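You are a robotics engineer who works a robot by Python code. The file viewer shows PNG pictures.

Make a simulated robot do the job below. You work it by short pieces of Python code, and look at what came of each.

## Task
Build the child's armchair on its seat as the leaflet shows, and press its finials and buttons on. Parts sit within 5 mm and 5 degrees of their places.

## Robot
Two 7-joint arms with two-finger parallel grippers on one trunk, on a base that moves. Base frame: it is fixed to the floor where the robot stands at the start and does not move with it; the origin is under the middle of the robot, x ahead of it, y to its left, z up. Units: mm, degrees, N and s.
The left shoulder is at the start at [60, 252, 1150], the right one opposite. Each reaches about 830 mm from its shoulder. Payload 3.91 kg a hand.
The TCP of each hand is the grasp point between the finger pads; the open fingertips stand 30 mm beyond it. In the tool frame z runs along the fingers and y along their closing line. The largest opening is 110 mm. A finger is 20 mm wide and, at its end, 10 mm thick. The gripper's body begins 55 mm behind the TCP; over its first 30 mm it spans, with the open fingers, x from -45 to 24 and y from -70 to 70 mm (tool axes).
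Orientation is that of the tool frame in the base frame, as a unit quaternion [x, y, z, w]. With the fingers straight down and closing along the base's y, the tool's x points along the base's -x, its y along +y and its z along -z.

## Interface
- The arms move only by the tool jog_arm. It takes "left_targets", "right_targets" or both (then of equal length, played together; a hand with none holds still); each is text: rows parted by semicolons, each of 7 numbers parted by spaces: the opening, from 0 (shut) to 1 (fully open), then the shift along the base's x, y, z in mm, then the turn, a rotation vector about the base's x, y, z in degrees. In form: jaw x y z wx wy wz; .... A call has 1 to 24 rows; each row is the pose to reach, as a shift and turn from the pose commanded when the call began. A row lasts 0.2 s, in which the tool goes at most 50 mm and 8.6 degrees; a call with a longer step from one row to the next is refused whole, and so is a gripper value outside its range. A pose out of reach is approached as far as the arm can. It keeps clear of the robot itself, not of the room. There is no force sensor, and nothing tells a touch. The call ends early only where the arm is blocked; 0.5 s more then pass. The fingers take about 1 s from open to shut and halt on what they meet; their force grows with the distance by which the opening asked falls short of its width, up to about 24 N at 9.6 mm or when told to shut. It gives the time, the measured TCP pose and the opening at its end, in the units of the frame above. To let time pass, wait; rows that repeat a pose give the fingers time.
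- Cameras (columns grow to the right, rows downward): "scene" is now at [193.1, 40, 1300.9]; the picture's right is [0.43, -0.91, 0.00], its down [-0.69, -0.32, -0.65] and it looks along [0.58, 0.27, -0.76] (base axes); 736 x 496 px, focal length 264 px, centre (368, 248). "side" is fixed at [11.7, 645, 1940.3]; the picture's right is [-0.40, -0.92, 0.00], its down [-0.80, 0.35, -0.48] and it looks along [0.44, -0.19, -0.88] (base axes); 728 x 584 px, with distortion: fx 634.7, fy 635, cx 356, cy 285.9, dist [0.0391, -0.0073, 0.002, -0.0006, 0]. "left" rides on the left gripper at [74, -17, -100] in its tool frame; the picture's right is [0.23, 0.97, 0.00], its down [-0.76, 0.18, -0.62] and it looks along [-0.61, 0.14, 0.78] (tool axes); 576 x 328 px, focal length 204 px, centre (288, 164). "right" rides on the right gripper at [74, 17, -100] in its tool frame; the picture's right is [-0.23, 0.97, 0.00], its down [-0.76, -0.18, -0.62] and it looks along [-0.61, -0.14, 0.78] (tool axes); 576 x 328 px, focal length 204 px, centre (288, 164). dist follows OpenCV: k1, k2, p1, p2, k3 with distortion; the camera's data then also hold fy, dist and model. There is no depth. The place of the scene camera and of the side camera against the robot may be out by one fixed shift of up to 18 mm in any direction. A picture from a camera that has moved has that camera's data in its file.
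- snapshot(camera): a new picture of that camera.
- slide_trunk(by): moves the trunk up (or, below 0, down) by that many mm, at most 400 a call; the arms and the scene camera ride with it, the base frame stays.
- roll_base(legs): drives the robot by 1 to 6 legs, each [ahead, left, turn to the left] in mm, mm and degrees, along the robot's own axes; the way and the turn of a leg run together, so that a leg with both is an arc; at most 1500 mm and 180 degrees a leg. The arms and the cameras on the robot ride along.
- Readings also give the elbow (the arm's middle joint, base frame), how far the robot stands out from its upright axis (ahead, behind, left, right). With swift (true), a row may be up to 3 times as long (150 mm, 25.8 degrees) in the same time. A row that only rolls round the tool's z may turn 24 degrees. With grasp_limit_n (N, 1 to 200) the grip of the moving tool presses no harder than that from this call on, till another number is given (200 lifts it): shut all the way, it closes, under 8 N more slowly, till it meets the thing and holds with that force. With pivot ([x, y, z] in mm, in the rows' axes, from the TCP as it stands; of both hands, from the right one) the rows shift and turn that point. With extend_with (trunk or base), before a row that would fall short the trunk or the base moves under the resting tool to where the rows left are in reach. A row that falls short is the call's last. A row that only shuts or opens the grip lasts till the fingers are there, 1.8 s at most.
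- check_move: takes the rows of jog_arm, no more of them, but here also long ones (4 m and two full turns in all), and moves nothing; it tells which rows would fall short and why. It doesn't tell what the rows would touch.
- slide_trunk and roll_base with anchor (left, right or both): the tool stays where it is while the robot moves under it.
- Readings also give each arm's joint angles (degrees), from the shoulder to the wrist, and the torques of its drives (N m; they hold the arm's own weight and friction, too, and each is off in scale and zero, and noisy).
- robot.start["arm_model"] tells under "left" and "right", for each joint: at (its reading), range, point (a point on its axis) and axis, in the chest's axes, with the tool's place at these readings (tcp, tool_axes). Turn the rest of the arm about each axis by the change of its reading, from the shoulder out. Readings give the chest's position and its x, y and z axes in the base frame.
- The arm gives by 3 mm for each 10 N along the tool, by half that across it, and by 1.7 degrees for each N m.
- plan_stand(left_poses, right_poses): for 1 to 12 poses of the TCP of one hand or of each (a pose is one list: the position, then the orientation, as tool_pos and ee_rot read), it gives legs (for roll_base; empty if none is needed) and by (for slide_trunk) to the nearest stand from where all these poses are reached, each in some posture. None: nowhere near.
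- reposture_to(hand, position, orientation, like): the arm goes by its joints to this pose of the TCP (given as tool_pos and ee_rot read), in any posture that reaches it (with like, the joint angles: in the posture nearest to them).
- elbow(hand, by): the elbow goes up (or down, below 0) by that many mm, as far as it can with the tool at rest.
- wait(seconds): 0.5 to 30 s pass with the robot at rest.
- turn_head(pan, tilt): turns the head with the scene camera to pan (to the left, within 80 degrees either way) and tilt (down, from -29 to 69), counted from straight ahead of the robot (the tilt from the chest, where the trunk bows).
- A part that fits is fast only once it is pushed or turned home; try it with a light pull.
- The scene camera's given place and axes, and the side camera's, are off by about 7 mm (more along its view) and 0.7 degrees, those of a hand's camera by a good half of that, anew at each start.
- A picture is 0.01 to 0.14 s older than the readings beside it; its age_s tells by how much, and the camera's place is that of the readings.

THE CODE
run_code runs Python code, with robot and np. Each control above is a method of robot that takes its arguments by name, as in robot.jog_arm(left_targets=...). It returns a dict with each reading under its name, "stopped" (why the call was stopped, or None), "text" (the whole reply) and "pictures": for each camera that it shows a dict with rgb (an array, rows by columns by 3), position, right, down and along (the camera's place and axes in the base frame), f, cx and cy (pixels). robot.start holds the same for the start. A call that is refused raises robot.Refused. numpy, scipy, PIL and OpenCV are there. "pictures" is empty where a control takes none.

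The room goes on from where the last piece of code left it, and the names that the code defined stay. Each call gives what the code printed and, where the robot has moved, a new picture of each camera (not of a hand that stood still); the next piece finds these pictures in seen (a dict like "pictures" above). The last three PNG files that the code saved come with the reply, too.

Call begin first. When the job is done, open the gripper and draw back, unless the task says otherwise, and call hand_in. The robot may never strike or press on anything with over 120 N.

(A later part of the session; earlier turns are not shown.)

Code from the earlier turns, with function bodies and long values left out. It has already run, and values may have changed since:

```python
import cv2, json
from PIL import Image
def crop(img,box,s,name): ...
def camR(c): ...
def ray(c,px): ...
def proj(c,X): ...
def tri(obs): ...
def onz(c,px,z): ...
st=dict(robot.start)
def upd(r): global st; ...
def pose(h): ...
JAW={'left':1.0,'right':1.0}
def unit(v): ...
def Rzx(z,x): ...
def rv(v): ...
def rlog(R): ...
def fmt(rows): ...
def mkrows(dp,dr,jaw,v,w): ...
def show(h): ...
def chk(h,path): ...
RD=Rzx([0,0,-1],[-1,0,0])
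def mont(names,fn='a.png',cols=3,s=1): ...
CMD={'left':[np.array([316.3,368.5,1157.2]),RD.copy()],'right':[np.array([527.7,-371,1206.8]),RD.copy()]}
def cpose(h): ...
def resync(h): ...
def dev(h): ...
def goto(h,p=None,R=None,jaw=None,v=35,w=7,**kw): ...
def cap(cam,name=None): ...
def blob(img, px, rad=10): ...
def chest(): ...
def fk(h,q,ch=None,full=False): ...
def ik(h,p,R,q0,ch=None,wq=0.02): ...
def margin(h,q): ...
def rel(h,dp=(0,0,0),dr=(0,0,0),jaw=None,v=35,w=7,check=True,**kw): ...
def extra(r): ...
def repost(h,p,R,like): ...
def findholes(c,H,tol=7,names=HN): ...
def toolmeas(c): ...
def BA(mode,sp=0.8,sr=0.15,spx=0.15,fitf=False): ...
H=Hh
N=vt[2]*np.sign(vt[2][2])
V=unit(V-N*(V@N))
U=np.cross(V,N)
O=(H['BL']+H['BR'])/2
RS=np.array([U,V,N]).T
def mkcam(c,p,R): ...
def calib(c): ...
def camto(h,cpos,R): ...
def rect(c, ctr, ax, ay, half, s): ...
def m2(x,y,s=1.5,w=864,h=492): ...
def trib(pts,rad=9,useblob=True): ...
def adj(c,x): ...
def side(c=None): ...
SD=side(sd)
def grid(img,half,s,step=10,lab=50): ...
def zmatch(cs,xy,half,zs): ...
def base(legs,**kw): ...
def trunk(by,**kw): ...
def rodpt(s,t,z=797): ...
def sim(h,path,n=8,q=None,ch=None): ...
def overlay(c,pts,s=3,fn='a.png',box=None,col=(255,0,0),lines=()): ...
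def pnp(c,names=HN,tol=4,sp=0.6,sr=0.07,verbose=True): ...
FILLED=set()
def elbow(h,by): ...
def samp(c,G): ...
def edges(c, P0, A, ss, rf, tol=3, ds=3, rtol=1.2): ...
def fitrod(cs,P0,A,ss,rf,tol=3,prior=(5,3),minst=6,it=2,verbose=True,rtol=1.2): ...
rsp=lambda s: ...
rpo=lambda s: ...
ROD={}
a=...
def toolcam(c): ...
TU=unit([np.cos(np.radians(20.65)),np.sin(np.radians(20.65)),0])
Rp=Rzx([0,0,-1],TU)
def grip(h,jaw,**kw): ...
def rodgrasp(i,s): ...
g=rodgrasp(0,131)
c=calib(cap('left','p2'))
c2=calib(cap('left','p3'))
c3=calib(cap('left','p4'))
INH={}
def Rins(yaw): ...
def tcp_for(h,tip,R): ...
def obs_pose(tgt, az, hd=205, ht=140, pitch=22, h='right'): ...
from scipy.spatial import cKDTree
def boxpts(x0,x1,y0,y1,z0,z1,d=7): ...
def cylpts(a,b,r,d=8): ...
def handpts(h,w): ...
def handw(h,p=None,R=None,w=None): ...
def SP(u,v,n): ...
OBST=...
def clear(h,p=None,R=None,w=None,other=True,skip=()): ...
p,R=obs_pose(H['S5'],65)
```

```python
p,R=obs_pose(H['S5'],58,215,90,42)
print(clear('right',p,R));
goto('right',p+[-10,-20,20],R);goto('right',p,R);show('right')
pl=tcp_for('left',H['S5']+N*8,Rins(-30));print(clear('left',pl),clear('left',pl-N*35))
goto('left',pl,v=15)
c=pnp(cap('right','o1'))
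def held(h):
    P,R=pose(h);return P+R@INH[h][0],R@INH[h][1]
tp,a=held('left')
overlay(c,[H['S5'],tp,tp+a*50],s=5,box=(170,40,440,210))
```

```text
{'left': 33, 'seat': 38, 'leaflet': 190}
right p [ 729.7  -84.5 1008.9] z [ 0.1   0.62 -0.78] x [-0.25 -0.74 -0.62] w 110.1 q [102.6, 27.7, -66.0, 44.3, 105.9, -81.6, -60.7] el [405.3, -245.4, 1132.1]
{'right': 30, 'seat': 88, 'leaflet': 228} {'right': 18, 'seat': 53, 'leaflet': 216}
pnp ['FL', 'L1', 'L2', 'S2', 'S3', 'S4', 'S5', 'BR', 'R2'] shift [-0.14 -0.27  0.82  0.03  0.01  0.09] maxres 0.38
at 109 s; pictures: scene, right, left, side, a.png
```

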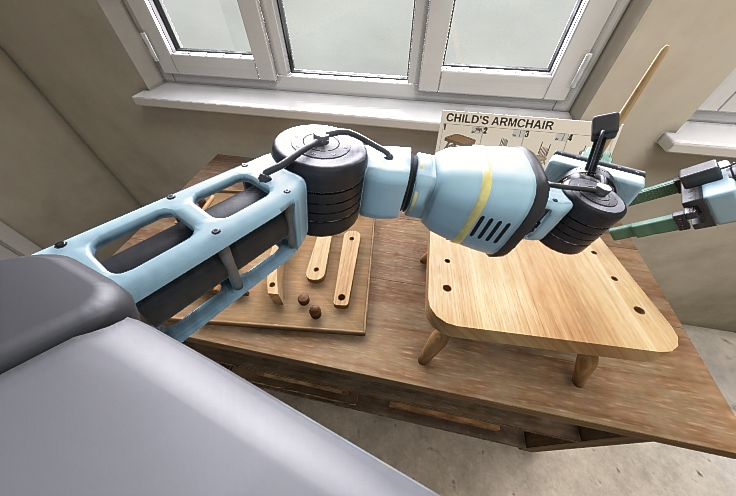

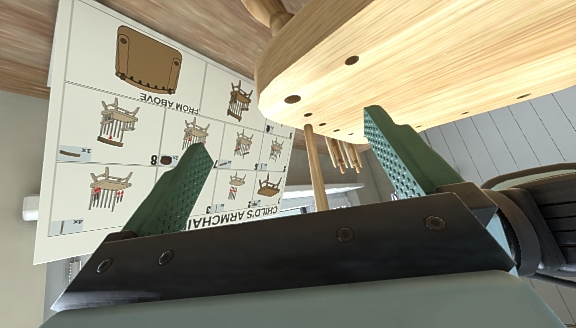

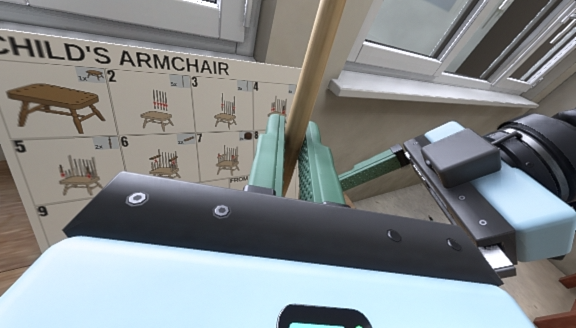

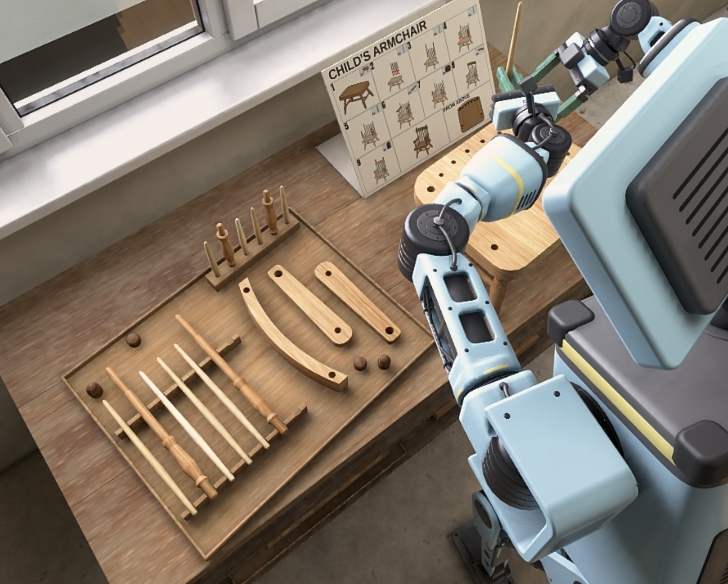

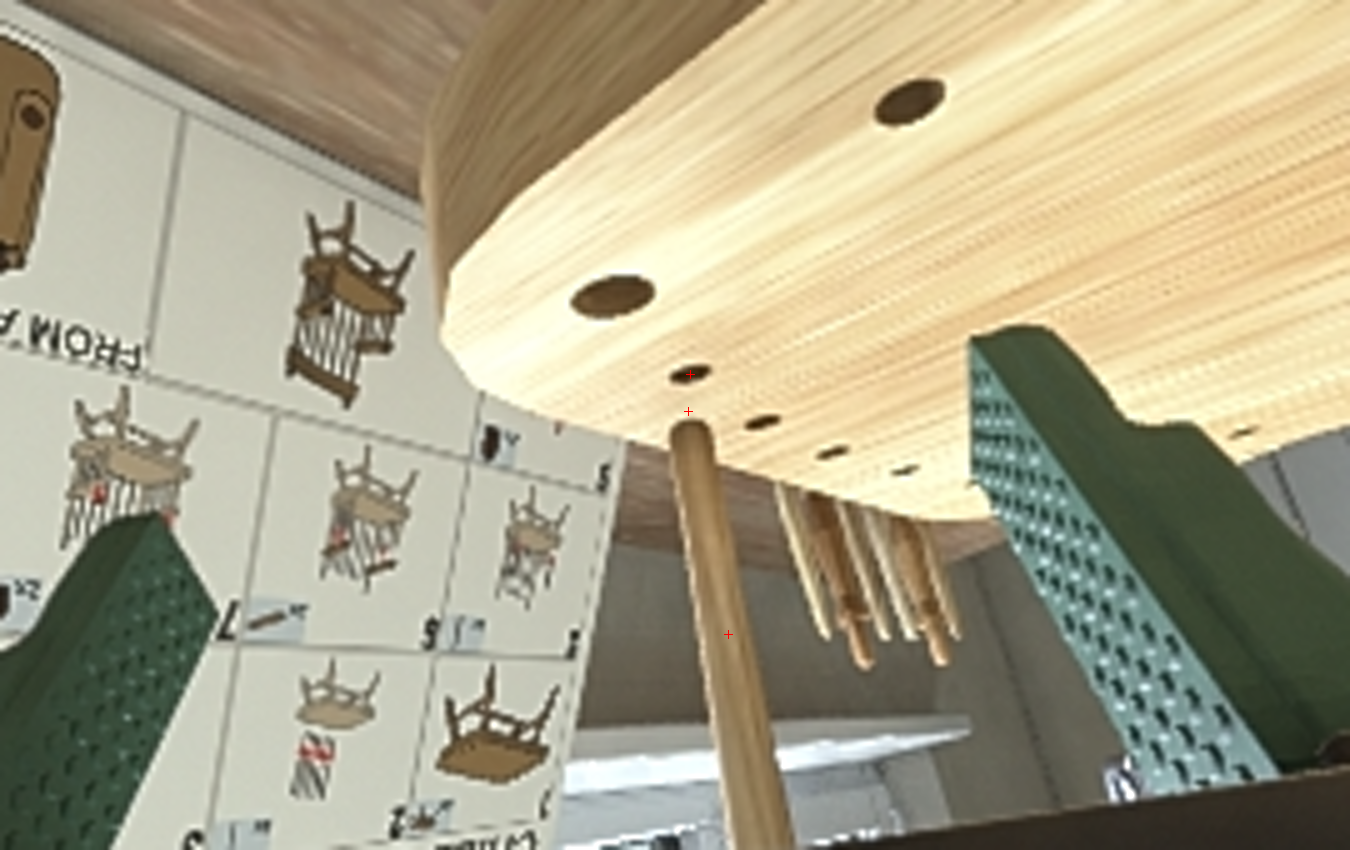

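```python
def elev(c,base,half=(15,30),s=10,up=None,ctr_h=20,rs=()):
    # upright view of the plane through the axis at base, facing the camera
    up=N if up is None else up
    vw=np.array(base)-c['position'];L=unit(np.cross(vw,up))
    im=grid(rect(c,base+up*ctr_h,L,-up,half,s),half,s,5,10)
    hx,hy=half
    for r in (0,)+tuple(rs)+tuple(-a for a in rs):
        for y in range(0,im.shape[0],12): cv2.line(im,(int((hx+r)*s),y),(int((hx+r)*s),y+3),(255,0,0),1)
    y=int((hy+ctr_h)*s);cv2.line(im,(0,y),(im.shape[1],y),(0,160,0),1)
    return im
cl=calib(cap('left','o1l'))
P,R=cl['P'],cl['R'];tp=P+R@INH['left'][0];a=R@INH['left'][1]
for cc,ss in((c,np.arange(8,85,5)),(cl,np.arange(150,200,4))):
    print([(int(e[0]),round(e[3],2),round(e[4],1)) for e in edges(cc,tp,a,ss,rsp,ds=2)])
p1,a1,ob=fitrod([c,cl],tp,a,[np.arange(8,85,5),np.arange(150,200,4)],rsp)
print('tip',(p1-H['S5'])@RS,'tilt',np.degrees(a1@RS)[:2],'pred',(tp-H['S5'])@RS,np.degrees(a@RS)[:2])
Image.fromarray(elev(c,H['S5'],(20,50),8,ctr_h=40,rs=(4,))).save('a.png')
```

```text
[(8, np.float64(-1.1), np.float64(4.6)), (13, np.float64(-1.0), np.float64(4.4)), (33, np.float64(-1.6), np.float64(5.3)), (38, np.float64(-1.7), np.float64(5.2)), (58, np.float64(-1.5), np.float64(5.7)), (63, np.float64(-1.6), np.float64(5.8)), (68, np.float64(-1.7), np.float64(5.9)), (73, np.float64(-0.7), np.float64(5.6)), (78, np.float64(-0.9), np.float64(5.8)), (83, np.float64(-0.6), np.float64(5.8))]
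[(150, np.float64(-0.3), np.float64(5.3)), (154, np.float64(0.0), np.float64(5.0)), (158, np.float64(0.0), np.float64(4.9)), (162, np.float64(0.0), np.float64(4.9)), (166, np.float64(-0.1), np.float64(5.0)), (170, np.float64(-0.2), np.float64(5.0)), (174, np.float64(-0.2), np.float64(4.9)), (178, np.float64(0.5), np.float64(5.6)), (182, np.float64(0.4), np.float64(5.5)), (186, np.float64(0.4), np.float64(5.5)), (190, np.float64(0.4), np.float64(5.4)), (194, np.float64(0.4), np.float64(5.3)), (198, np.float64(0.3), np.float64(5.3))]
  rodfit n/inl [(13, 8), (13, 8)] mad 0.18
tip [ 2.93 -4.42  8.41] tilt [-1.18  1.9 ] pred [ 1.16 -0.38  8.41] [ 0.08 -0.02]
at 109 s; pictures: a.png
```

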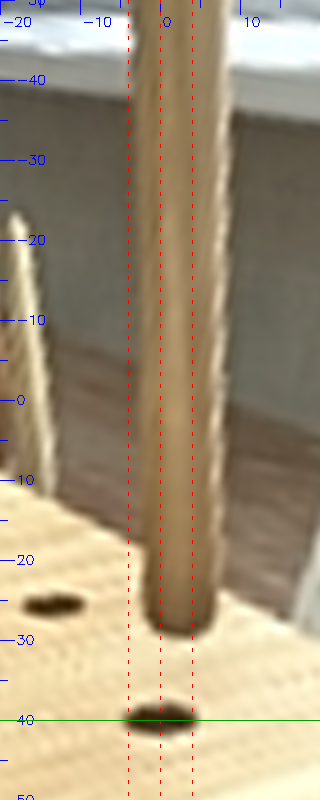

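```python
def obs_pose(tgt,az,hd=215,ht=90,pitch=42,yo=0,h='right'):
    Rz=RS@rv([0,0,az]);cpos=np.array(tgt)+Rz@np.array([-hd,0,ht]);R=Rz@rv([0,0,yo])@rv([0,-pitch,0])@RD
    return camto(h,cpos,R),R
def inview(h,p,R,X):
    cc=mkcam({'cam':h},p,R);return proj(cc,X).round()
for az in(10,20):
  for hd,ht,pitch,yo in((215,80,50,0),(215,80,55,-25),(250,80,55,-15),(250,80,50,0),(215,70,60,-35)):
    p,R=obs_pose(H['S5'],az,hd,ht,pitch,yo);print(az,hd,ht,pitch,yo,clear('right',p,R),clear('right',p,R,w=0)['left'],inview('right',p,R,np.array([H['S5'],H['S5']+N*50])).tolist())
```

```text
10 215 80 50 0 {'left': 1, 'seat': 46, 'leaflet': 275} 1 [[305.0, 93.0], [314.0, 139.0]]
10 215 80 55 -25 {'left': 1, 'seat': 48, 'leaflet': 287} 1 [[403.0, 38.0], [413.0, 96.0]]
10 250 80 55 -15 {'left': 3, 'seat': 48, 'leaflet': 323} 13 [[361.0, 67.0], [368.0, 112.0]]
10 250 80 50 0 {'left': 3, 'seat': 46, 'leaflet': 307} 7 [[307.0, 103.0], [314.0, 143.0]]
10 215 70 60 -35 {'left': 10, 'seat': 37, 'leaflet': 289} 12 [[465.0, -1.0], [471.0, 72.0]]
20 215 80 50 0 {'left': 1, 'seat': 46, 'leaflet': 258} 1 [[305.0, 93.0], [314.0, 139.0]]
20 215 80 55 -25 {'left': 6, 'seat': 48, 'leaflet': 281} 10 [[403.0, 38.0], [413.0, 96.0]]
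20 250 80 55 -15 {'left': 11, 'seat': 48, 'leaflet': 304} 29 [[361.0, 67.0], [368.0, 112.0]]
20 250 80 50 0 {'left': 10, 'seat': 46, 'leaflet': 289} 19 [[307.0, 103.0], [314.0, 143.0]]
20 215 70 60 -35 {'left': 23, 'seat': 37, 'leaflet': 278} 24 [[465.0, -1.0], [471.0, 72.0]]
at 109 s; pictures: none, as the robot has not moved
```

```python
INH['left']=(INH['left'][0]+3*INH['left'][1],INH['left'][1])
rsp=lambda s: np.interp(s,[0,22,103,252,270,276],[4.2,4.3,6,3.8,3.5,1.5])
Lr=unit(np.cross(H['S5']-c['position'],N))
rel('left',-2.3*Lr-7*N,v=10);print(dev('left'))
cA=pnp(cap('right','oA'))
pA,RA=cpose('right')
pB,RB=obs_pose(H['S5'],20,260,80,52,-25);print(clear('right',pB,RB),clear('right',(pA+pB)/2,rv(rlog(RB@RA.T)/2)@RA))
goto('right',pB,RB);print(dev('left'))
cB=pnp(cap('right','oB'))
tp,a=held('left')
ss=np.r_[np.arange(3,12,2),np.arange(14,85,5)]
for cc in(cA,cB): print([(int(e[0]),round(e[3],2),round(e[4],1)) for e in edges(cc,tp,a,ss,rsp,ds=1)])
p1,a1,ob=fitrod([cA,cB],tp,a,ss,rsp,prior=(5,.5))
print('tip',(p1-H['S5'])@RS,'tilt',np.degrees(a1@RS)[:2],'pred',(tp-H['S5'])@RS,np.degrees(a@RS)[:2])
mont([elev(cc,H['S5'],(20,40),10,ctr_h=30,rs=(4.3,)) for cc in(cA,cB)],cols=2)
```

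```text
(array([-1.04,  0.29,  1.34]), array([0.04, 0.01, 0.03]))
pnp ['FL', 'L1', 'L2', 'S2', 'S3', 'S4', 'BR', 'R2'] shift [-0.17 -0.24  0.79  0.03 -0.01  0.05] maxres 0.21
{'left': 33, 'seat': 49, 'leaflet': 317} {'left': 22, 'seat': 43, 'leaflet': 249}
(array([-0.94,  0.39,  1.44]), array([ 0.1 , -0.08, -0.06]))
pnp ['S2', 'S3', 'S4', 'S5', 'BR', 'R2'] shift [0.31 1.08 0.03 0.01 0.   0.04] maxres 0.15
[(14, np.float64(-2.5), np.float64(4.3)), (24, np.float64(-2.8), np.float64(4.2)), (74, np.float64(-2.5), np.float64(5.6)), (79, np.float64(-2.7), np.float64(5.9)), (84, np.float64(-2.3), np.float64(5.8))]
[(3, np.float64(-2.6), np.float64(4.8)), (5, np.float64(-2.4), np.float64(4.7)), (7, np.float64(-2.5), np.float64(4.6)), (9, np.float64(-2.5), np.float64(4.8)), (11, np.float64(-1.5), np.float64(5.4)), (14, np.float64(-2.3), np.float64(5.0)), (19, np.float64(-2.5), np.float64(4.7)), (24, np.float64(-2.6), np.float64(4.8)), (29, np.float64(-2.5), np.float64(4.8)), (34, np.float64(-2.6), np.float64(5.0)), (39, np.float64(-2.5), np.float64(5.1)), (44, np.float64(-2.4), np.float64(5.2)), (49, np.float64(-2.7), np.float64(5.5)), (54, np.float64(-2.2), np.float64(5.1)), (59, np.float64(-2.9), np.float64(6.0)), (64, np.float64(-1.3), np.float64(4.5)), (69, np.float64(2.7), np.float64(5.8)), (79, np.float64(-0.7), np.float64(5.9)), (84, np.float64(2.5), np.float64(5.8))]
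  rodfit n/inl [(18, 14), (15, 14)] mad 0.08
tip [-0.1   0.37  5.35] tilt [0.76 0.31] pred [-2.64  2.05  5.36] [ 0.07 -0.05]
at 112 s; pictures: scene, right, left, side, a.png
```

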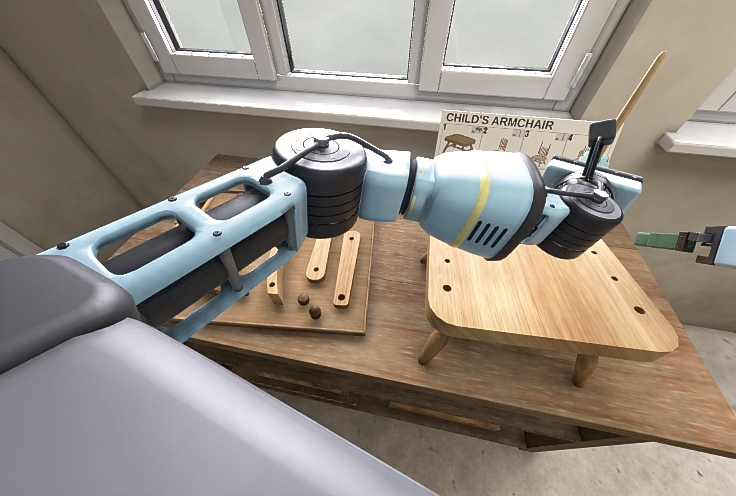

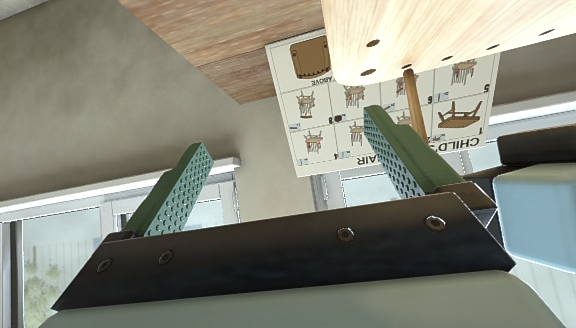

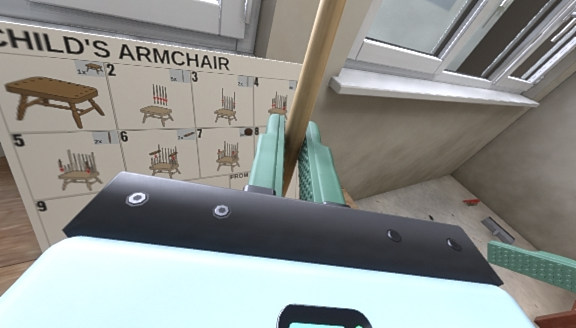

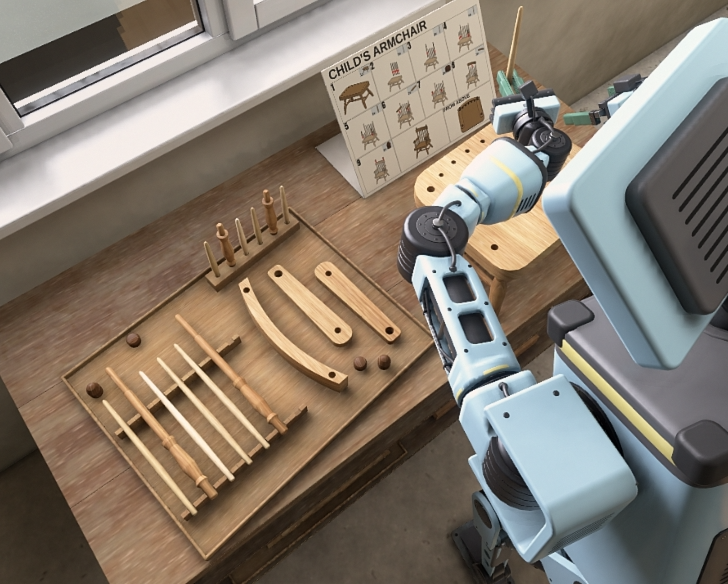

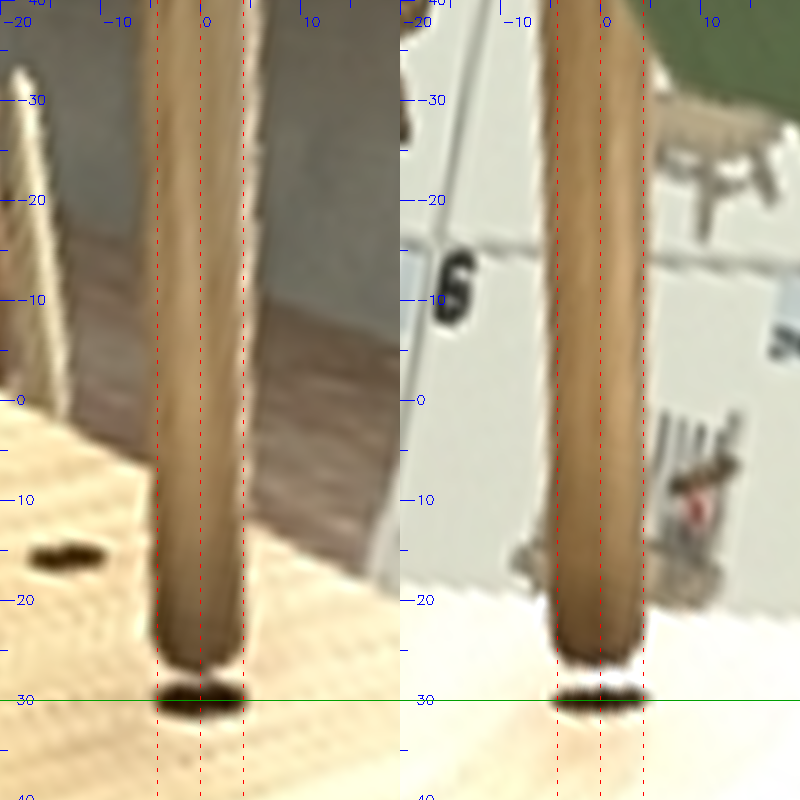

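```python
def devS(h):
    d,r=dev(h);return d@RS,r@RS
def tipS(h,k):
    return (held(h)[0]-H[k])@RS
def srel(h,d,dr=(0,0,0),v=5,**kw): return rel(h,RS@np.array(d,float),RS@np.array(dr,float),v=v,**kw)
ims=[]
srel('left',[0.1,-0.35,-3]);print(devS('left'),tipS('left','S5'));ims.append(elev(pnp(cap('right'),verbose=False),H['S5'],(15,35),8,ctr_h=25,rs=(4.3,)))
for i in range(3):
    srel('left',[0,0,-4]);print(devS('left'),tipS('left','S5'),st['left_joint torques']);ims.append(elev(pnp(cap('right'),verbose=False),H['S5'],(15,35),8,ctr_h=25,rs=(4.3,)))
    if devS('left')[0][2]>3: break
mont(ims,cols=4)
```

```text
(array([-0.42,  0.52,  0.09]), array([ 0.08, -0.11, -0.05])) [-2.02  1.58  1.1 ]
(array([-1.08,  1.42,  2.01]), array([-0.21,  0.02, -0.07])) [-2.97  1.81 -0.98] [26.56, -0.15, 8.82, 0.02, -0.54, -0.11, -0.12]
(array([-0.87,  1.1 ,  1.1 ]), array([-0.11,  0.06,  0.03])) [-2.84  1.73 -5.89] [28.14, -0.35, 9.08, 0.19, -0.97, -0.14, -0.11]
(array([-0.45,  1.  ,  0.82]), array([-0.07, -0.04, -0.06])) [ -2.2    1.72 -10.16] [29.06, -0.28, 9.32, 0.75, -0.94, -0.18, -0.09]
at 114 s; pictures: scene, left, side, a.png
```

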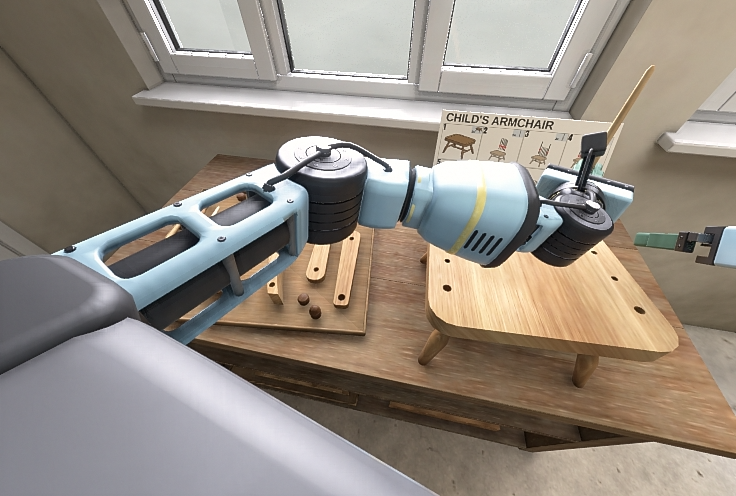

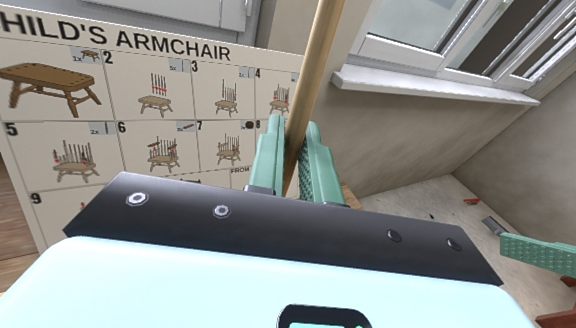

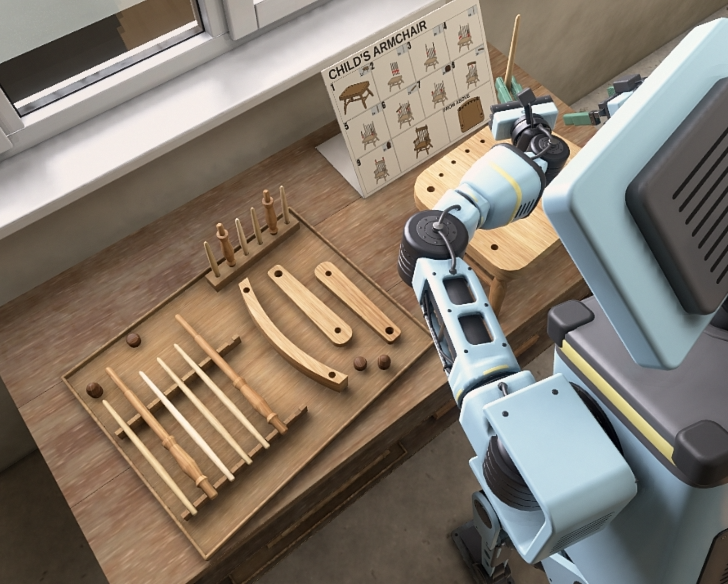

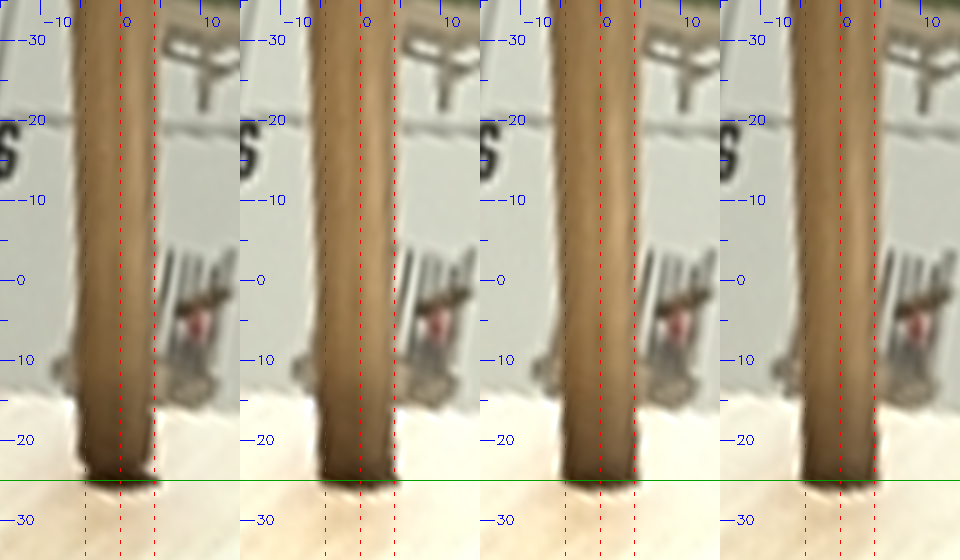

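```python
def jac(h):
    p,R,pts,axs=fk(h,st[h+'_joint angles'],full=True)
    return np.array([np.cross(a,(p-q)/1000) for a,q in zip(axs,pts)])
def tq(h): return np.array(st[h+'_joint torques'],float)
WJ=1/np.array([1.2,1.,.5,.5,.15,.1,.1])
def fN(h,t0,d=None):
    j=jac(h)@(N if d is None else d)*WJ;return -float(j@((tq(h)-t0)*WJ)/(j@j))
t0=tq('left');print(jac('left')@N)
for i in range(9):
    srel('left',[0,0,-3]);f=fN('left',t0);print(devS('left'),tipS('left','S5'),'F %.1f'%f,tq('left')-t0,st['left_width'])
    if f>12 or devS('left')[0][2]>4: break
Image.fromarray(elev(pnp(cap('right'),verbose=False),H['S5'],(15,35),8,ctr_h=25,rs=(4.3,))).save('a.png')
```

```text
[ 0.64  0.01  0.34 -0.04 -0.16 -0.04  0.  ]
(array([-0.48,  0.45,  1.51]), array([ 0.04, -0.  ,  0.04])) [ -2.31   1.42 -12.49] F 0.3 [ 0.    0.09  0.07  0.06  0.07  0.06 -0.02] 11.9
(array([0.6 , 0.47, 0.3 ]), array([ 0.04, -0.  ,  0.04])) [ -1.23   1.43 -16.7 ] F 0.3 [-0.69 -0.29 -0.22 -0.5  -0.03  0.06  0.08] 11.9
(array([-0.9 ,  1.03,  0.13]), array([ 0.04, -0.18,  0.12])) [ -2.32   2.01 -19.85] F 0.9 [-1.18 -0.45 -0.26 -0.42  0.08  0.11  0.04] 11.9
(array([ 0.46, -0.02,  0.15]), array([ 0.04, -0.  ,  0.04])) [ -1.37   0.94 -22.85] F 0.3 [ 0.28 -0.31 -0.1   0.31  0.03  0.08  0.01] 11.9
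(array([-0.79,  0.44,  0.41]), array([ 0.  , -0.07,  0.03])) [ -2.46   1.33 -25.59] F 2.9 [-3.18 -0.56 -0.81 -0.31  0.36  0.25  0.11] 11.9
(array([-1.04,  0.63,  3.28]), array([-0.05, -0.22, -0.14])) [ -2.39   1.37 -25.69] F 9.5 [-8.29 -0.26 -3.14  0.25  1.46  0.3   0.11] 11.9
(array([-1.11,  0.34,  6.17]), array([-0.22, -0.6 ,  0.02])) [ -1.62   0.73 -25.73] F 13.9 [-11.39  -0.78  -4.79   0.64   2.12   0.49   0.13] 11.9
at 118 s; pictures: scene, left, side, a.png
```

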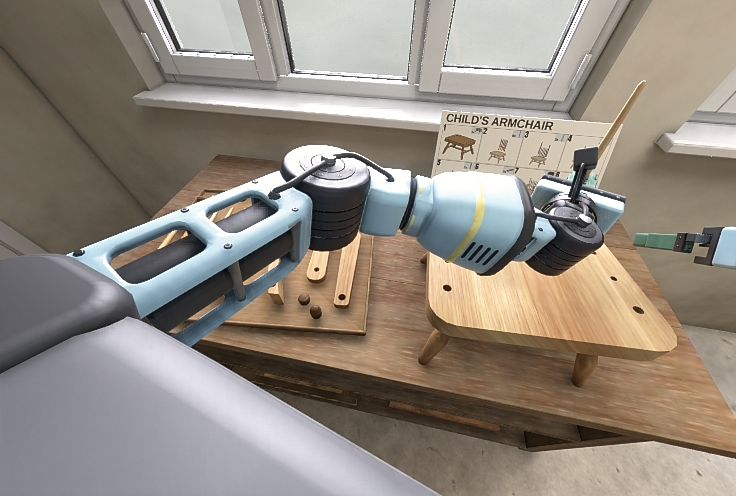

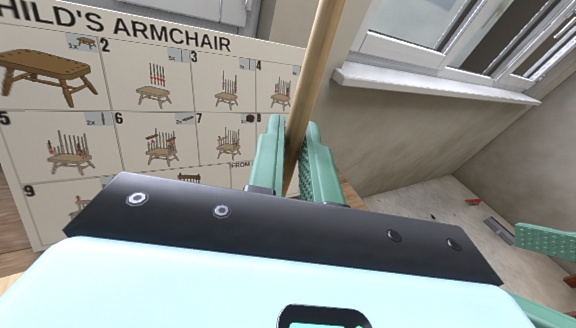

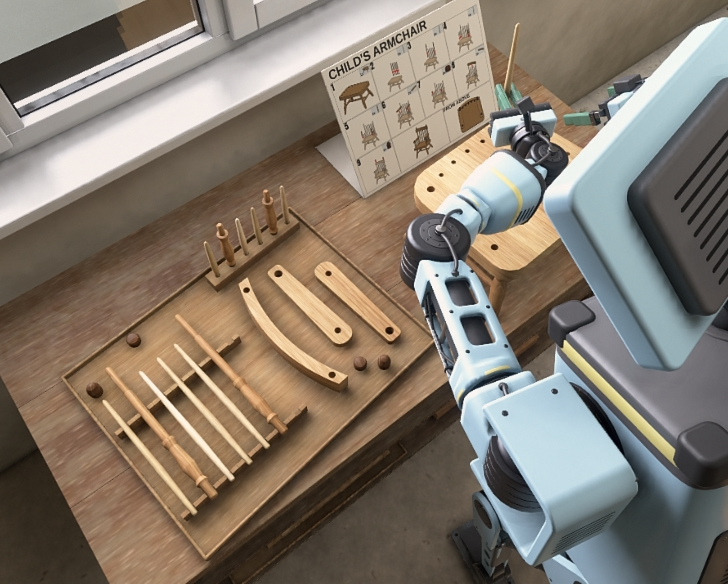

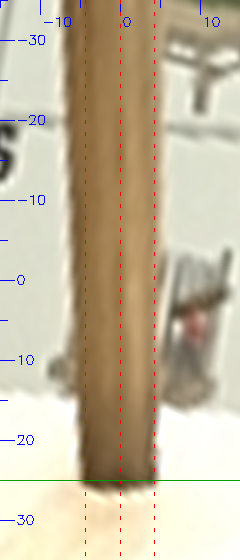

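```python
for px in[(406,238),(491,318),(585,240)]: print('foot',(onz(SD,px,765)-O)@np.array([unit(U*[1,1,0]),V]).T)
srel('left',[0,0,-3]);print(devS('left'),tipS('left','S5'),'F %.1f'%fN('left',t0))
for d in(6,3,2,2):
    srel('left',[0,0,d]);print(devS('left'),tipS('left','S5'),'F %.1f'%fN('left',t0))
```

```text
foot [ 22.2  151.62]
foot [-233.57  152.34]
foot [-236.06 -141.67]
(array([-1.25,  0.49,  8.95]), array([-0.53, -0.9 , -0.  ])) [ -1.09   0.19 -25.87] F 22.1
(array([-0.43,  1.25,  4.35]), array([-0.33, -0.64,  0.09])) [ -0.85   1.4  -24.54] F 10.2
(array([-0.21,  0.97,  1.37]), array([-0.16, -0.27, -0.05])) [ -1.45   1.48 -24.58] F 3.2
(array([ 1.03,  0.05, -0.1 ]), array([-0.  ,  0.11, -0.05])) [ -1.04   0.92 -24.11] F -0.6
(array([-0.56,  1.72, -0.05]), array([-0.14, -0.01, -0.14])) [ -2.38   2.28 -22.04] F -0.9
at 121 s; pictures: scene, left, side
```

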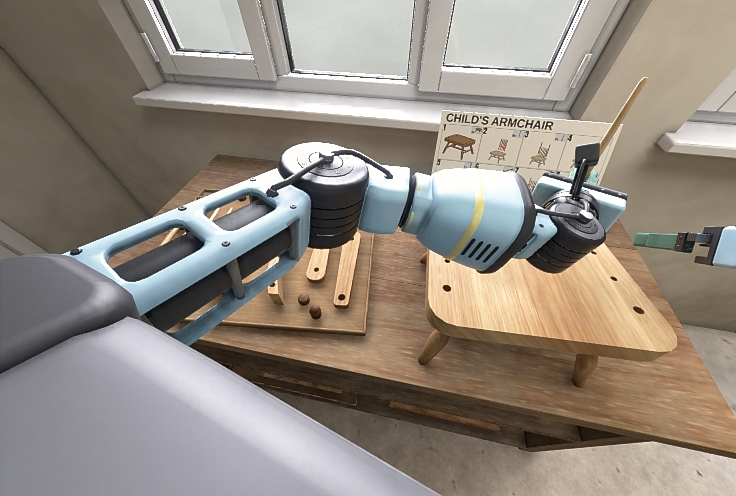

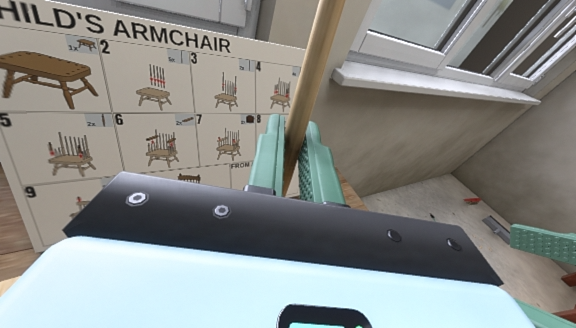

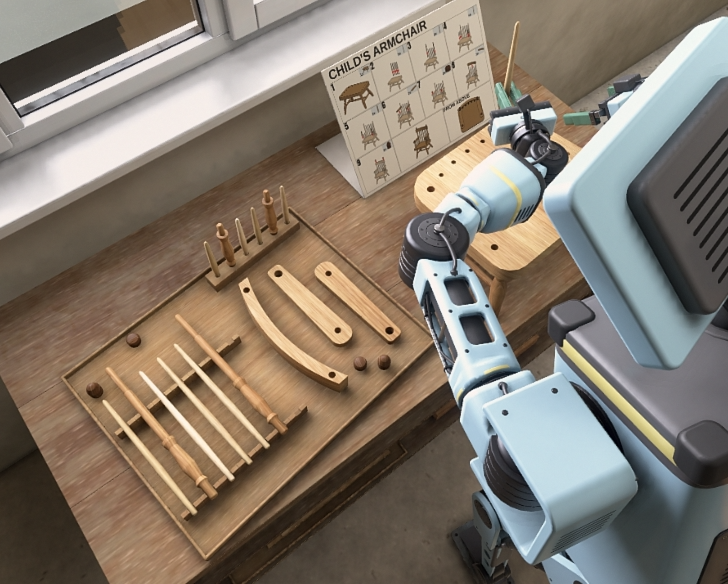

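```python
srel('left',[0,0,-4]);print(devS('left'),tipS('left','S5'),'F %.1f'%fN('left',t0))
grip('left',0.3)
P,R=cpose('left');rel('left',-R[:,2]*70,v=15)
FILLED.add('S5');OBST['S5']=cylpts(H['S5'],H['S5']+N*255,6)
cL=pnp(cap('left','s5L'));cB=pnp(cap('right','s5B'))
p1,a1,ob=fitrod([cL,cB],H['S5']-N*24.5,N,[np.arange(80,200,6),np.arange(28,100,4)],rsp,tol=5,prior=(.3,3))
print((p1-H['S5'])@RS,np.degrees(a1@RS)[:2])
mont([elev(cc,H['S5'],(25,140),3,ctr_h=130,rs=(6,)) for cc in(cL,cB,side())],cols=3)
```

```text
(array([0.05, 1.51, 1.5 ]), array([-0.23,  0.2 ,  0.01])) [ -2.23   1.88 -24.51] F 0.9
width 32.8 None []
pnp: too few ['BR']
pnp ['S2', 'S3', 'S4', 'BR', 'R2'] shift [ 0.12  1.55  0.07  0.05 -0.03 -0.01] maxres 0.05
  rodfit n/inl [(19, 17), (13, 10)] mad 0.09
[ -0.63  -0.37 -24.5 ] [ 0.69 -0.17]
at 124 s; pictures: scene, left, side, a.png
```

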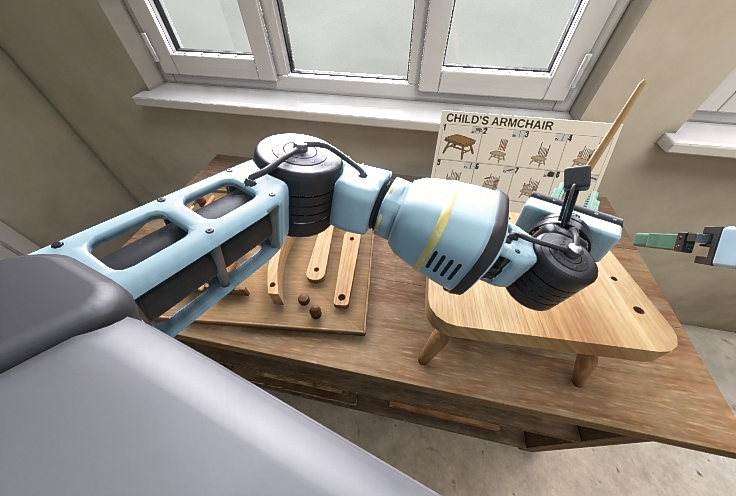

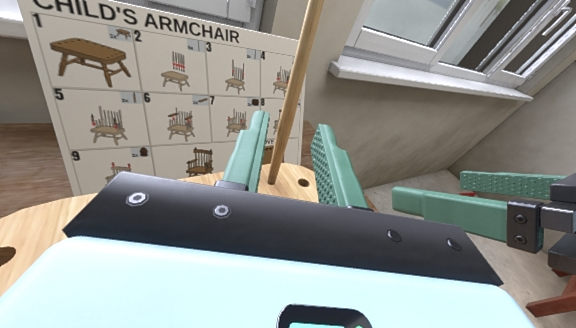

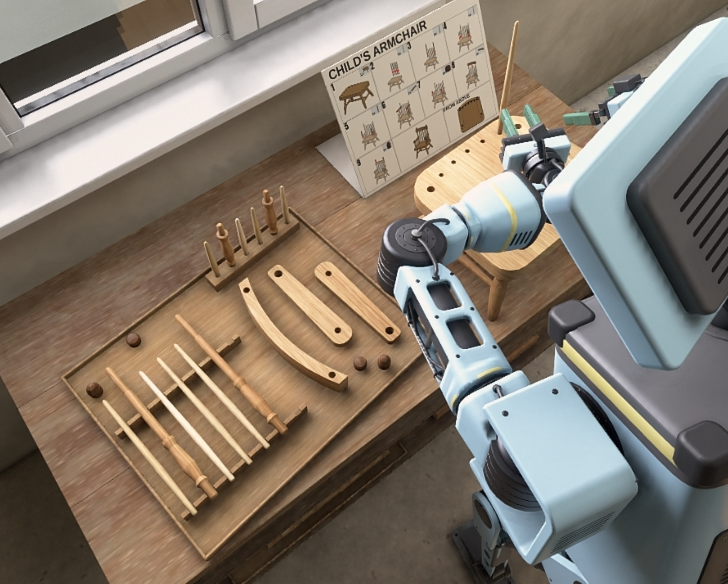

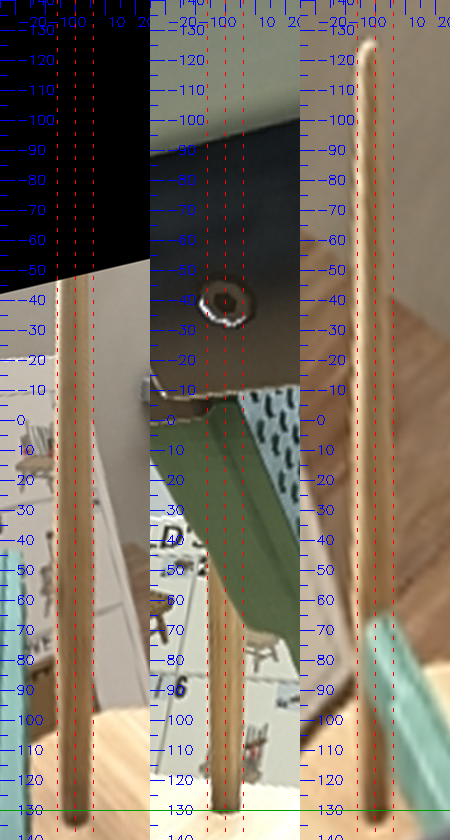

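```python
HELD={'left':None,'right':None}   # points in the tool frame
def pathclear(h,p,R,w=None,skip=(),n=None,other=True):
    p0,R0=cpose(h);p=p0 if p is None else np.array(p,float);R=R0 if R is None else R
    dr=rlog(R@R0.T);n=n or max(1,int(max(np.linalg.norm(p-p0)/20,np.linalg.norm(dr)/6)))
    X=handpts(h,st[h+'_width'] if w is None else w)
    if HELD[h] is not None: X=np.r_[X,HELD[h]]
    tr=cKDTree(X);ob={k:v for k,v in OBST.items() if k not in skip}
    if other:
        o='left' if h=='right' else 'right';ob[o]=handw(o)
        pts=fk(o,st[o+'_joint angles'],full=True)[2];ob[o+'arm']=cylpts(pts[3],pts[5],62,12)
        if HELD[o] is not None: ob[o+'held']=HELD[o]@cpose(o)[1].T+cpose(o)[0]
    out={}
    for i in range(1,n+1):
        pi=p0+(p-p0)*i/n;Ri=rv(dr*i/n)@R0
        for k,v in ob.items():
            out[k]=min(out.get(k,99),tr.query((v-pi)@Ri,distance_upper_bound=99)[0].min())
    return {k:int(v) for k,v in sorted(out.items(),key=lambda a:a[1])[:3] if v<99}
def go(h,p=None,R=None,minc=12,skip=(),jaw=None,**kw):
    cl=pathclear(h,p,R,skip=skip,w=None if jaw is None else max(jaw*110,st[h+'_width']))
    if cl and min(cl.values())<minc: raise RuntimeError('clearance %s'%cl)
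    r=goto(h,p,R,jaw=jaw,**kw);return cl
def park_right(): 
    return go('right',*obs_pose(H['S5'],30,330,110,48,-15))
def pickrod(i,s=131,jaw=0.22):
    g=rodgrasp(i,s)
    goto('left',g+[0,0,130],Rp,jaw=jaw);show('left')
    goto('left',g+[0,0,45],Rp)
    c=calib(cap('left'));po=i in(1,5)
    e=edges(c,ROD[i][0],ROD[i][1],np.arange(150,205,6),rpo if po else rsp);print('edge offs',np.round([a[3] for a in e],1))
    d=dev('left')[0]
    goto('left',g+[0,0,6]-d*[.5,.5,0],Rp,v=15);print(dev('left'))
    grip('left',0);c2=calib(cap('left'))
    INH['left']=((ROD[i][0]+3*ROD[i][1]-c2['P'])@c2['R'],ROD[i][1]@c2['R']);print(INH['left'])
    HELD['left']=cylpts(INH['left'][0],INH['left'][0]+INH['left'][1]*(328 if po else 278),8 if po else 5)
    rel('left',[0,0,25],v=10);rel('left',[0,0,110]);print('width',st['left_width'])
print(park_right())
print(go('left',[640,300,1130],Rins(-20)),go('left',[620,560,1110],Rins(0)))
pickrod(2)
```

```text
{'seat': 58, 'left': 69}
{'S5': 51, 'seat': 58} {}
left p [470.1 719.9 930.1] z [ 0. -0. -1.] x [0.94 0.35 0.  ] w 23.9 q [113.3, 84.8, -99.7, 90.0, 90.1, -80.7, -154.0] el [165.2, 717.1, 1170.1]
edge offs [0.4 0.5 0.5 0.5 0.4 0.4 0.4 0.4 0.5]
(array([-3.31,  2.62, -0.71]), array([ 0.02, -0.11, -0.03]))
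width 11.7 None []
(array([-126.86,    1.42,    6.27]), array([ 1., -0.,  0.]))
width 11.7
at 137 s; pictures: scene, right, left, side
```

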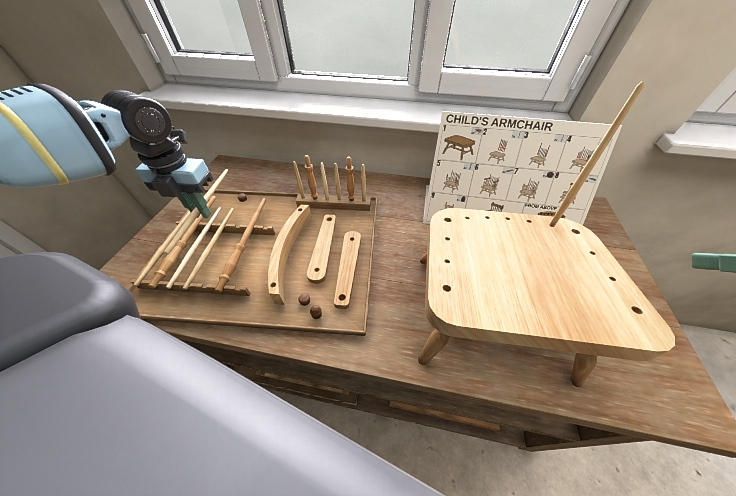

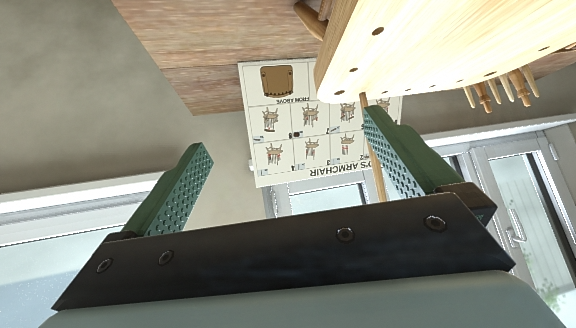

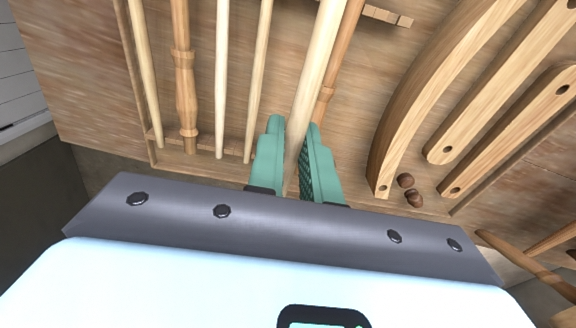

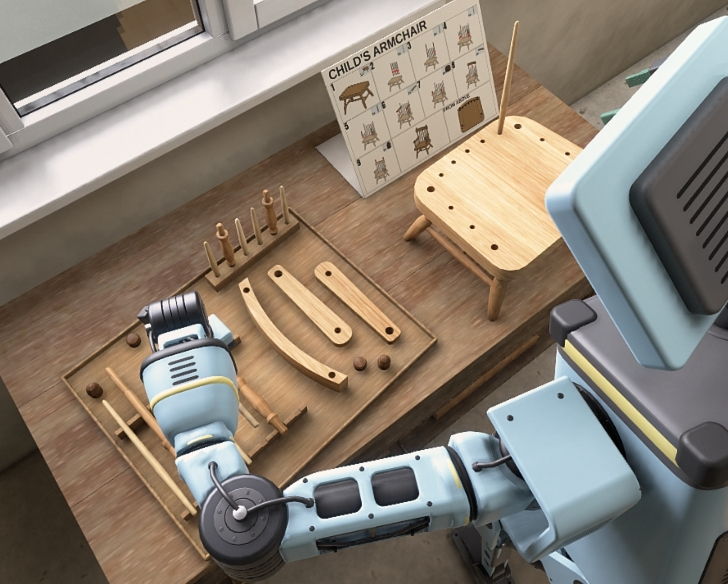

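```python
def shiftcmd(h,d,dr=None):
    CMD[h][0]=CMD[h][0]+d
def carry(k,yaw,hgt=7):
    ds=[]
    go('left',[620,560,1115],Rins(0));ds.append(dev('left')[0])
    go('left',tcp_for('left',H[k]+N*50+V*70-U*25,Rins(yaw)),Rins(yaw));ds.append(dev('left')[0])
    print(go('left',tcp_for('left',H[k]+N*30,Rins(yaw)),Rins(yaw),minc=8));ds.append(dev('left')[0])
    print('devs',np.array(ds).round(1).tolist());shiftcmd('left',np.mean(ds,0))
    print(go('left',tcp_for('left',H[k]+N*hgt,Rins(yaw)),Rins(yaw),minc=0,v=12));show('left')
def measure(k,views,rf=None,ss=None,h='left',tol=4,fn='a.png',r0=4.5,prior=(5,.6),minc=10):
    o='right' if h=='left' else 'left';cs=[]
    for v in views:
        if v is not None: print('  obs clear',go(o,*obs_pose(H[k],*v,h=o),minc=minc))
        cs.append(pnp(cap(o),verbose=False));print('  holes',cs[-1].get('nob'),end='')
    tp,a=held(h)
    ss=np.r_[np.arange(3,12,2),np.arange(14,85,5)] if ss is None else ss
    p1,a1,ob=fitrod(cs,tp,a,ss,rf or rsp,tol=tol,prior=prior)
    e=(p1-H[k])@RS;t=np.degrees(a1@RS)[:2]
    print('tip',e,'tilt',t,'pred',(tp-H[k])@RS)
    ims=[]
    for cc in cs:
        im=elev(cc,H[k],(20,35),8,ctr_h=27,rs=(r0,));L=unit(np.cross(H[k]-cc['position'],N))
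        # fitted axis, seen on the same plane
        for s in(0,20,40):
            X=p1+a1*s;o_=cc['position'];nrm=np.cross(L,N);Y=o_+(X-o_)*((H[k]-o_)@nrm)/((X-o_)@nrm)-H[k]
            cv2.circle(im,(int((20+Y@L)*8),int((35+27-Y@N)*8)),3,(0,255,255),-1)
        ims.append(im)
    mont(ims,fn,cols=len(ims));return e,t,cs
VA=(58,215,90,42,0);VB=(18,260,80,52,-22)
carry('S4',-25)
e,t,cs=measure('S4',[VB,VA])
```

```text
{'S5': 20, 'seat': 30}
devs [[0.0, 2.3, 1.5], [2.1, 3.7, -0.3], [0.7, 2.4, 0.7]]
{'seat': 7, 'S5': 20}
left p [ 731.4   60.9 1072.9] z [ 0.99 -0.14 -0.09] x [0.1  0.03 0.99] w 11.7 q [103.2, 2.4, -93.1, 75.7, -4.6, -65.7, -83.9] el [431.5, 374.3, 1124.2]
  obs clear {'left': 19, 'seat': 49, 'S5': 84}
  holes 7  obs clear {'left': 15, 'seat': 38, 'S5': 53}
  holes 9  rodfit n/inl [(13, 11), (20, 16)] mad 0.10
tip [ 1.71 -0.87  8.67] tilt [ 0.84 -0.05] pred [-0.95 -1.1   8.68]
at 149 s; pictures: scene, right, left, side, a.png
```

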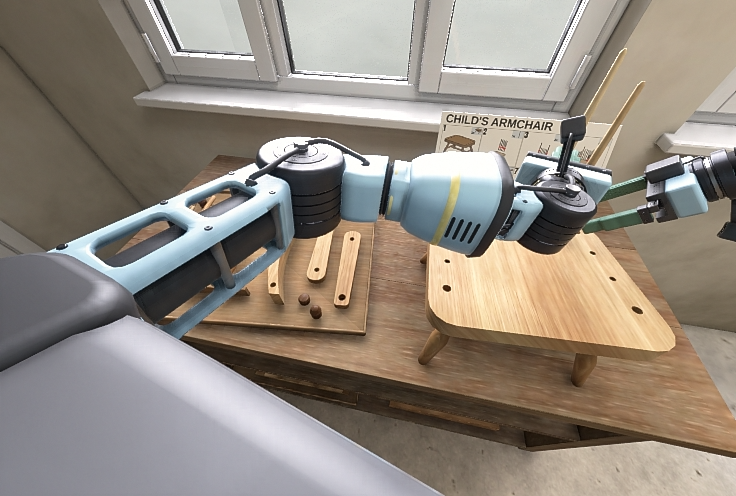

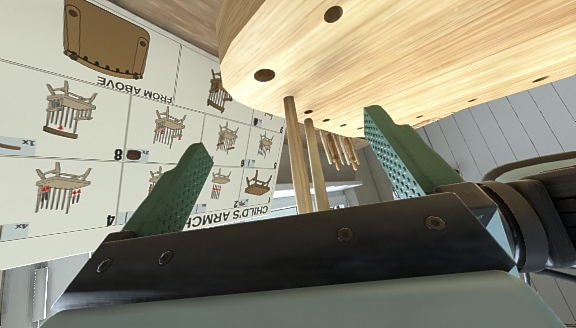

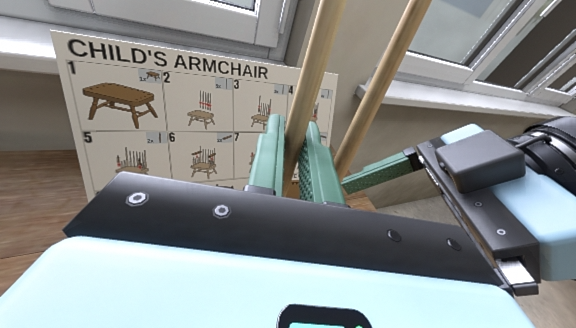

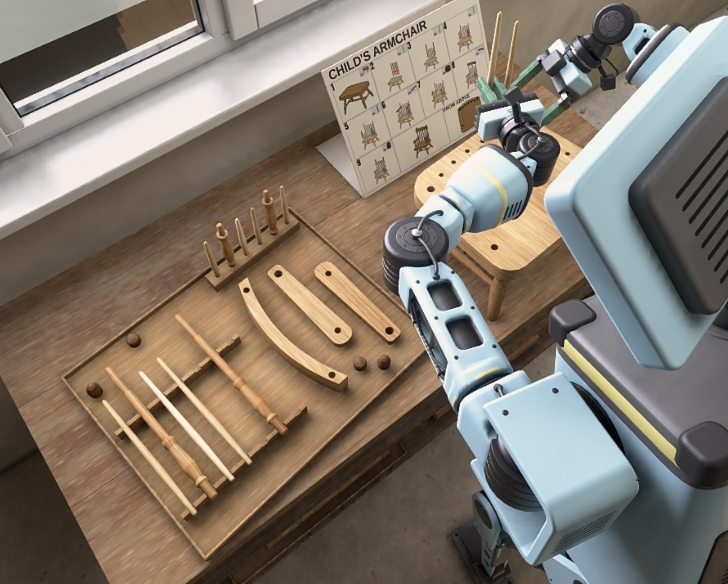

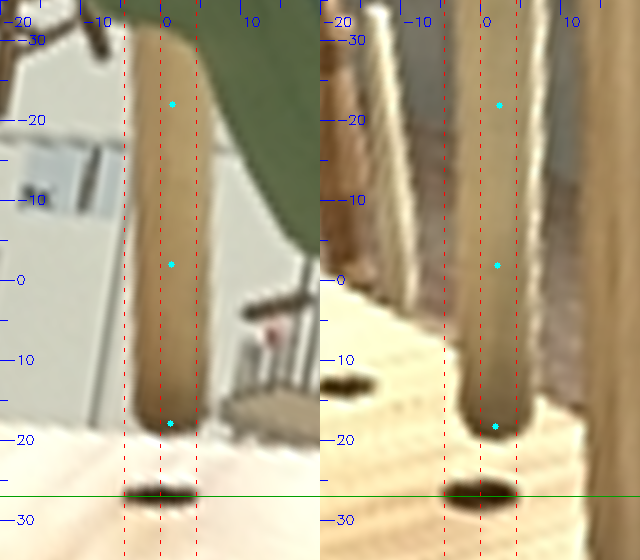

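```python
def insert(k,depth=24.5,h='left',fmax=7,step=3,entry=7):
    t0=tq(h);z=tipS(h,k)[2];zc=z;log=[]
    while True:
        stp=2.5 if zc>-entry+3 else (6 if zc>-depth+10 else 2.5)
        srel(h,[0,0,-stp]);zc-=stp;f=fN(h,t0);z=tipS(h,k)[2];log.append((round(zc,1),round(float(z),1),round(f,1)))
        if f>fmax or zc<-depth-6: break
    print(' '.join('(%.1f %.1f F%.1f)'%l for l in log));return z,f
def release(k,L=255,r=6,h='left',jaw=0.25,back=70):
    grip(h,jaw);HELD[h]=None
    P,R=cpose(h);rel(h,-R[:,2]*40,v=12);FILLED.add(k);OBST[k]=cylpts(H[k],H[k]+N*L,r)
srel('left',[-e[0],-e[1],-4])
e,t,cs=measure('S4',[None,VB])
print(clear('left',cpose('left')[0]-N*32))
if np.linalg.norm(e[:2])<1.2:
    srel('left',[-e[0],-e[1],0]);z,f=insert('S4')
```

```text
holes 7  obs clear {'left': 13, 'seat': 39, 'S5': 56}
  holes 6  rodfit n/inl [(19, 16), (12, 12)] mad 0.06
tip [-0.01 -0.12  3.1 ] tilt [ 0.68 -0.21] pred [-2.3  -0.93  3.11]
{'right': 15, 'S5': 21, 'seat': 47, 'leaflet': 208}
(0.2 0.8 F-0.1) (-2.3 -2.0 F0.3) (-4.8 -5.6 F0.2) (-10.8 -10.1 F-0.0) (-16.8 -16.0 F0.1) (-19.3 -19.5 F0.5) (-21.8 -23.0 F1.0) (-24.3 -23.4 F0.5) (-26.8 -25.7 F1.8) (-29.3 -25.7 F9.3)
at 158 s; pictures: scene, right, left, side, a.png
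```

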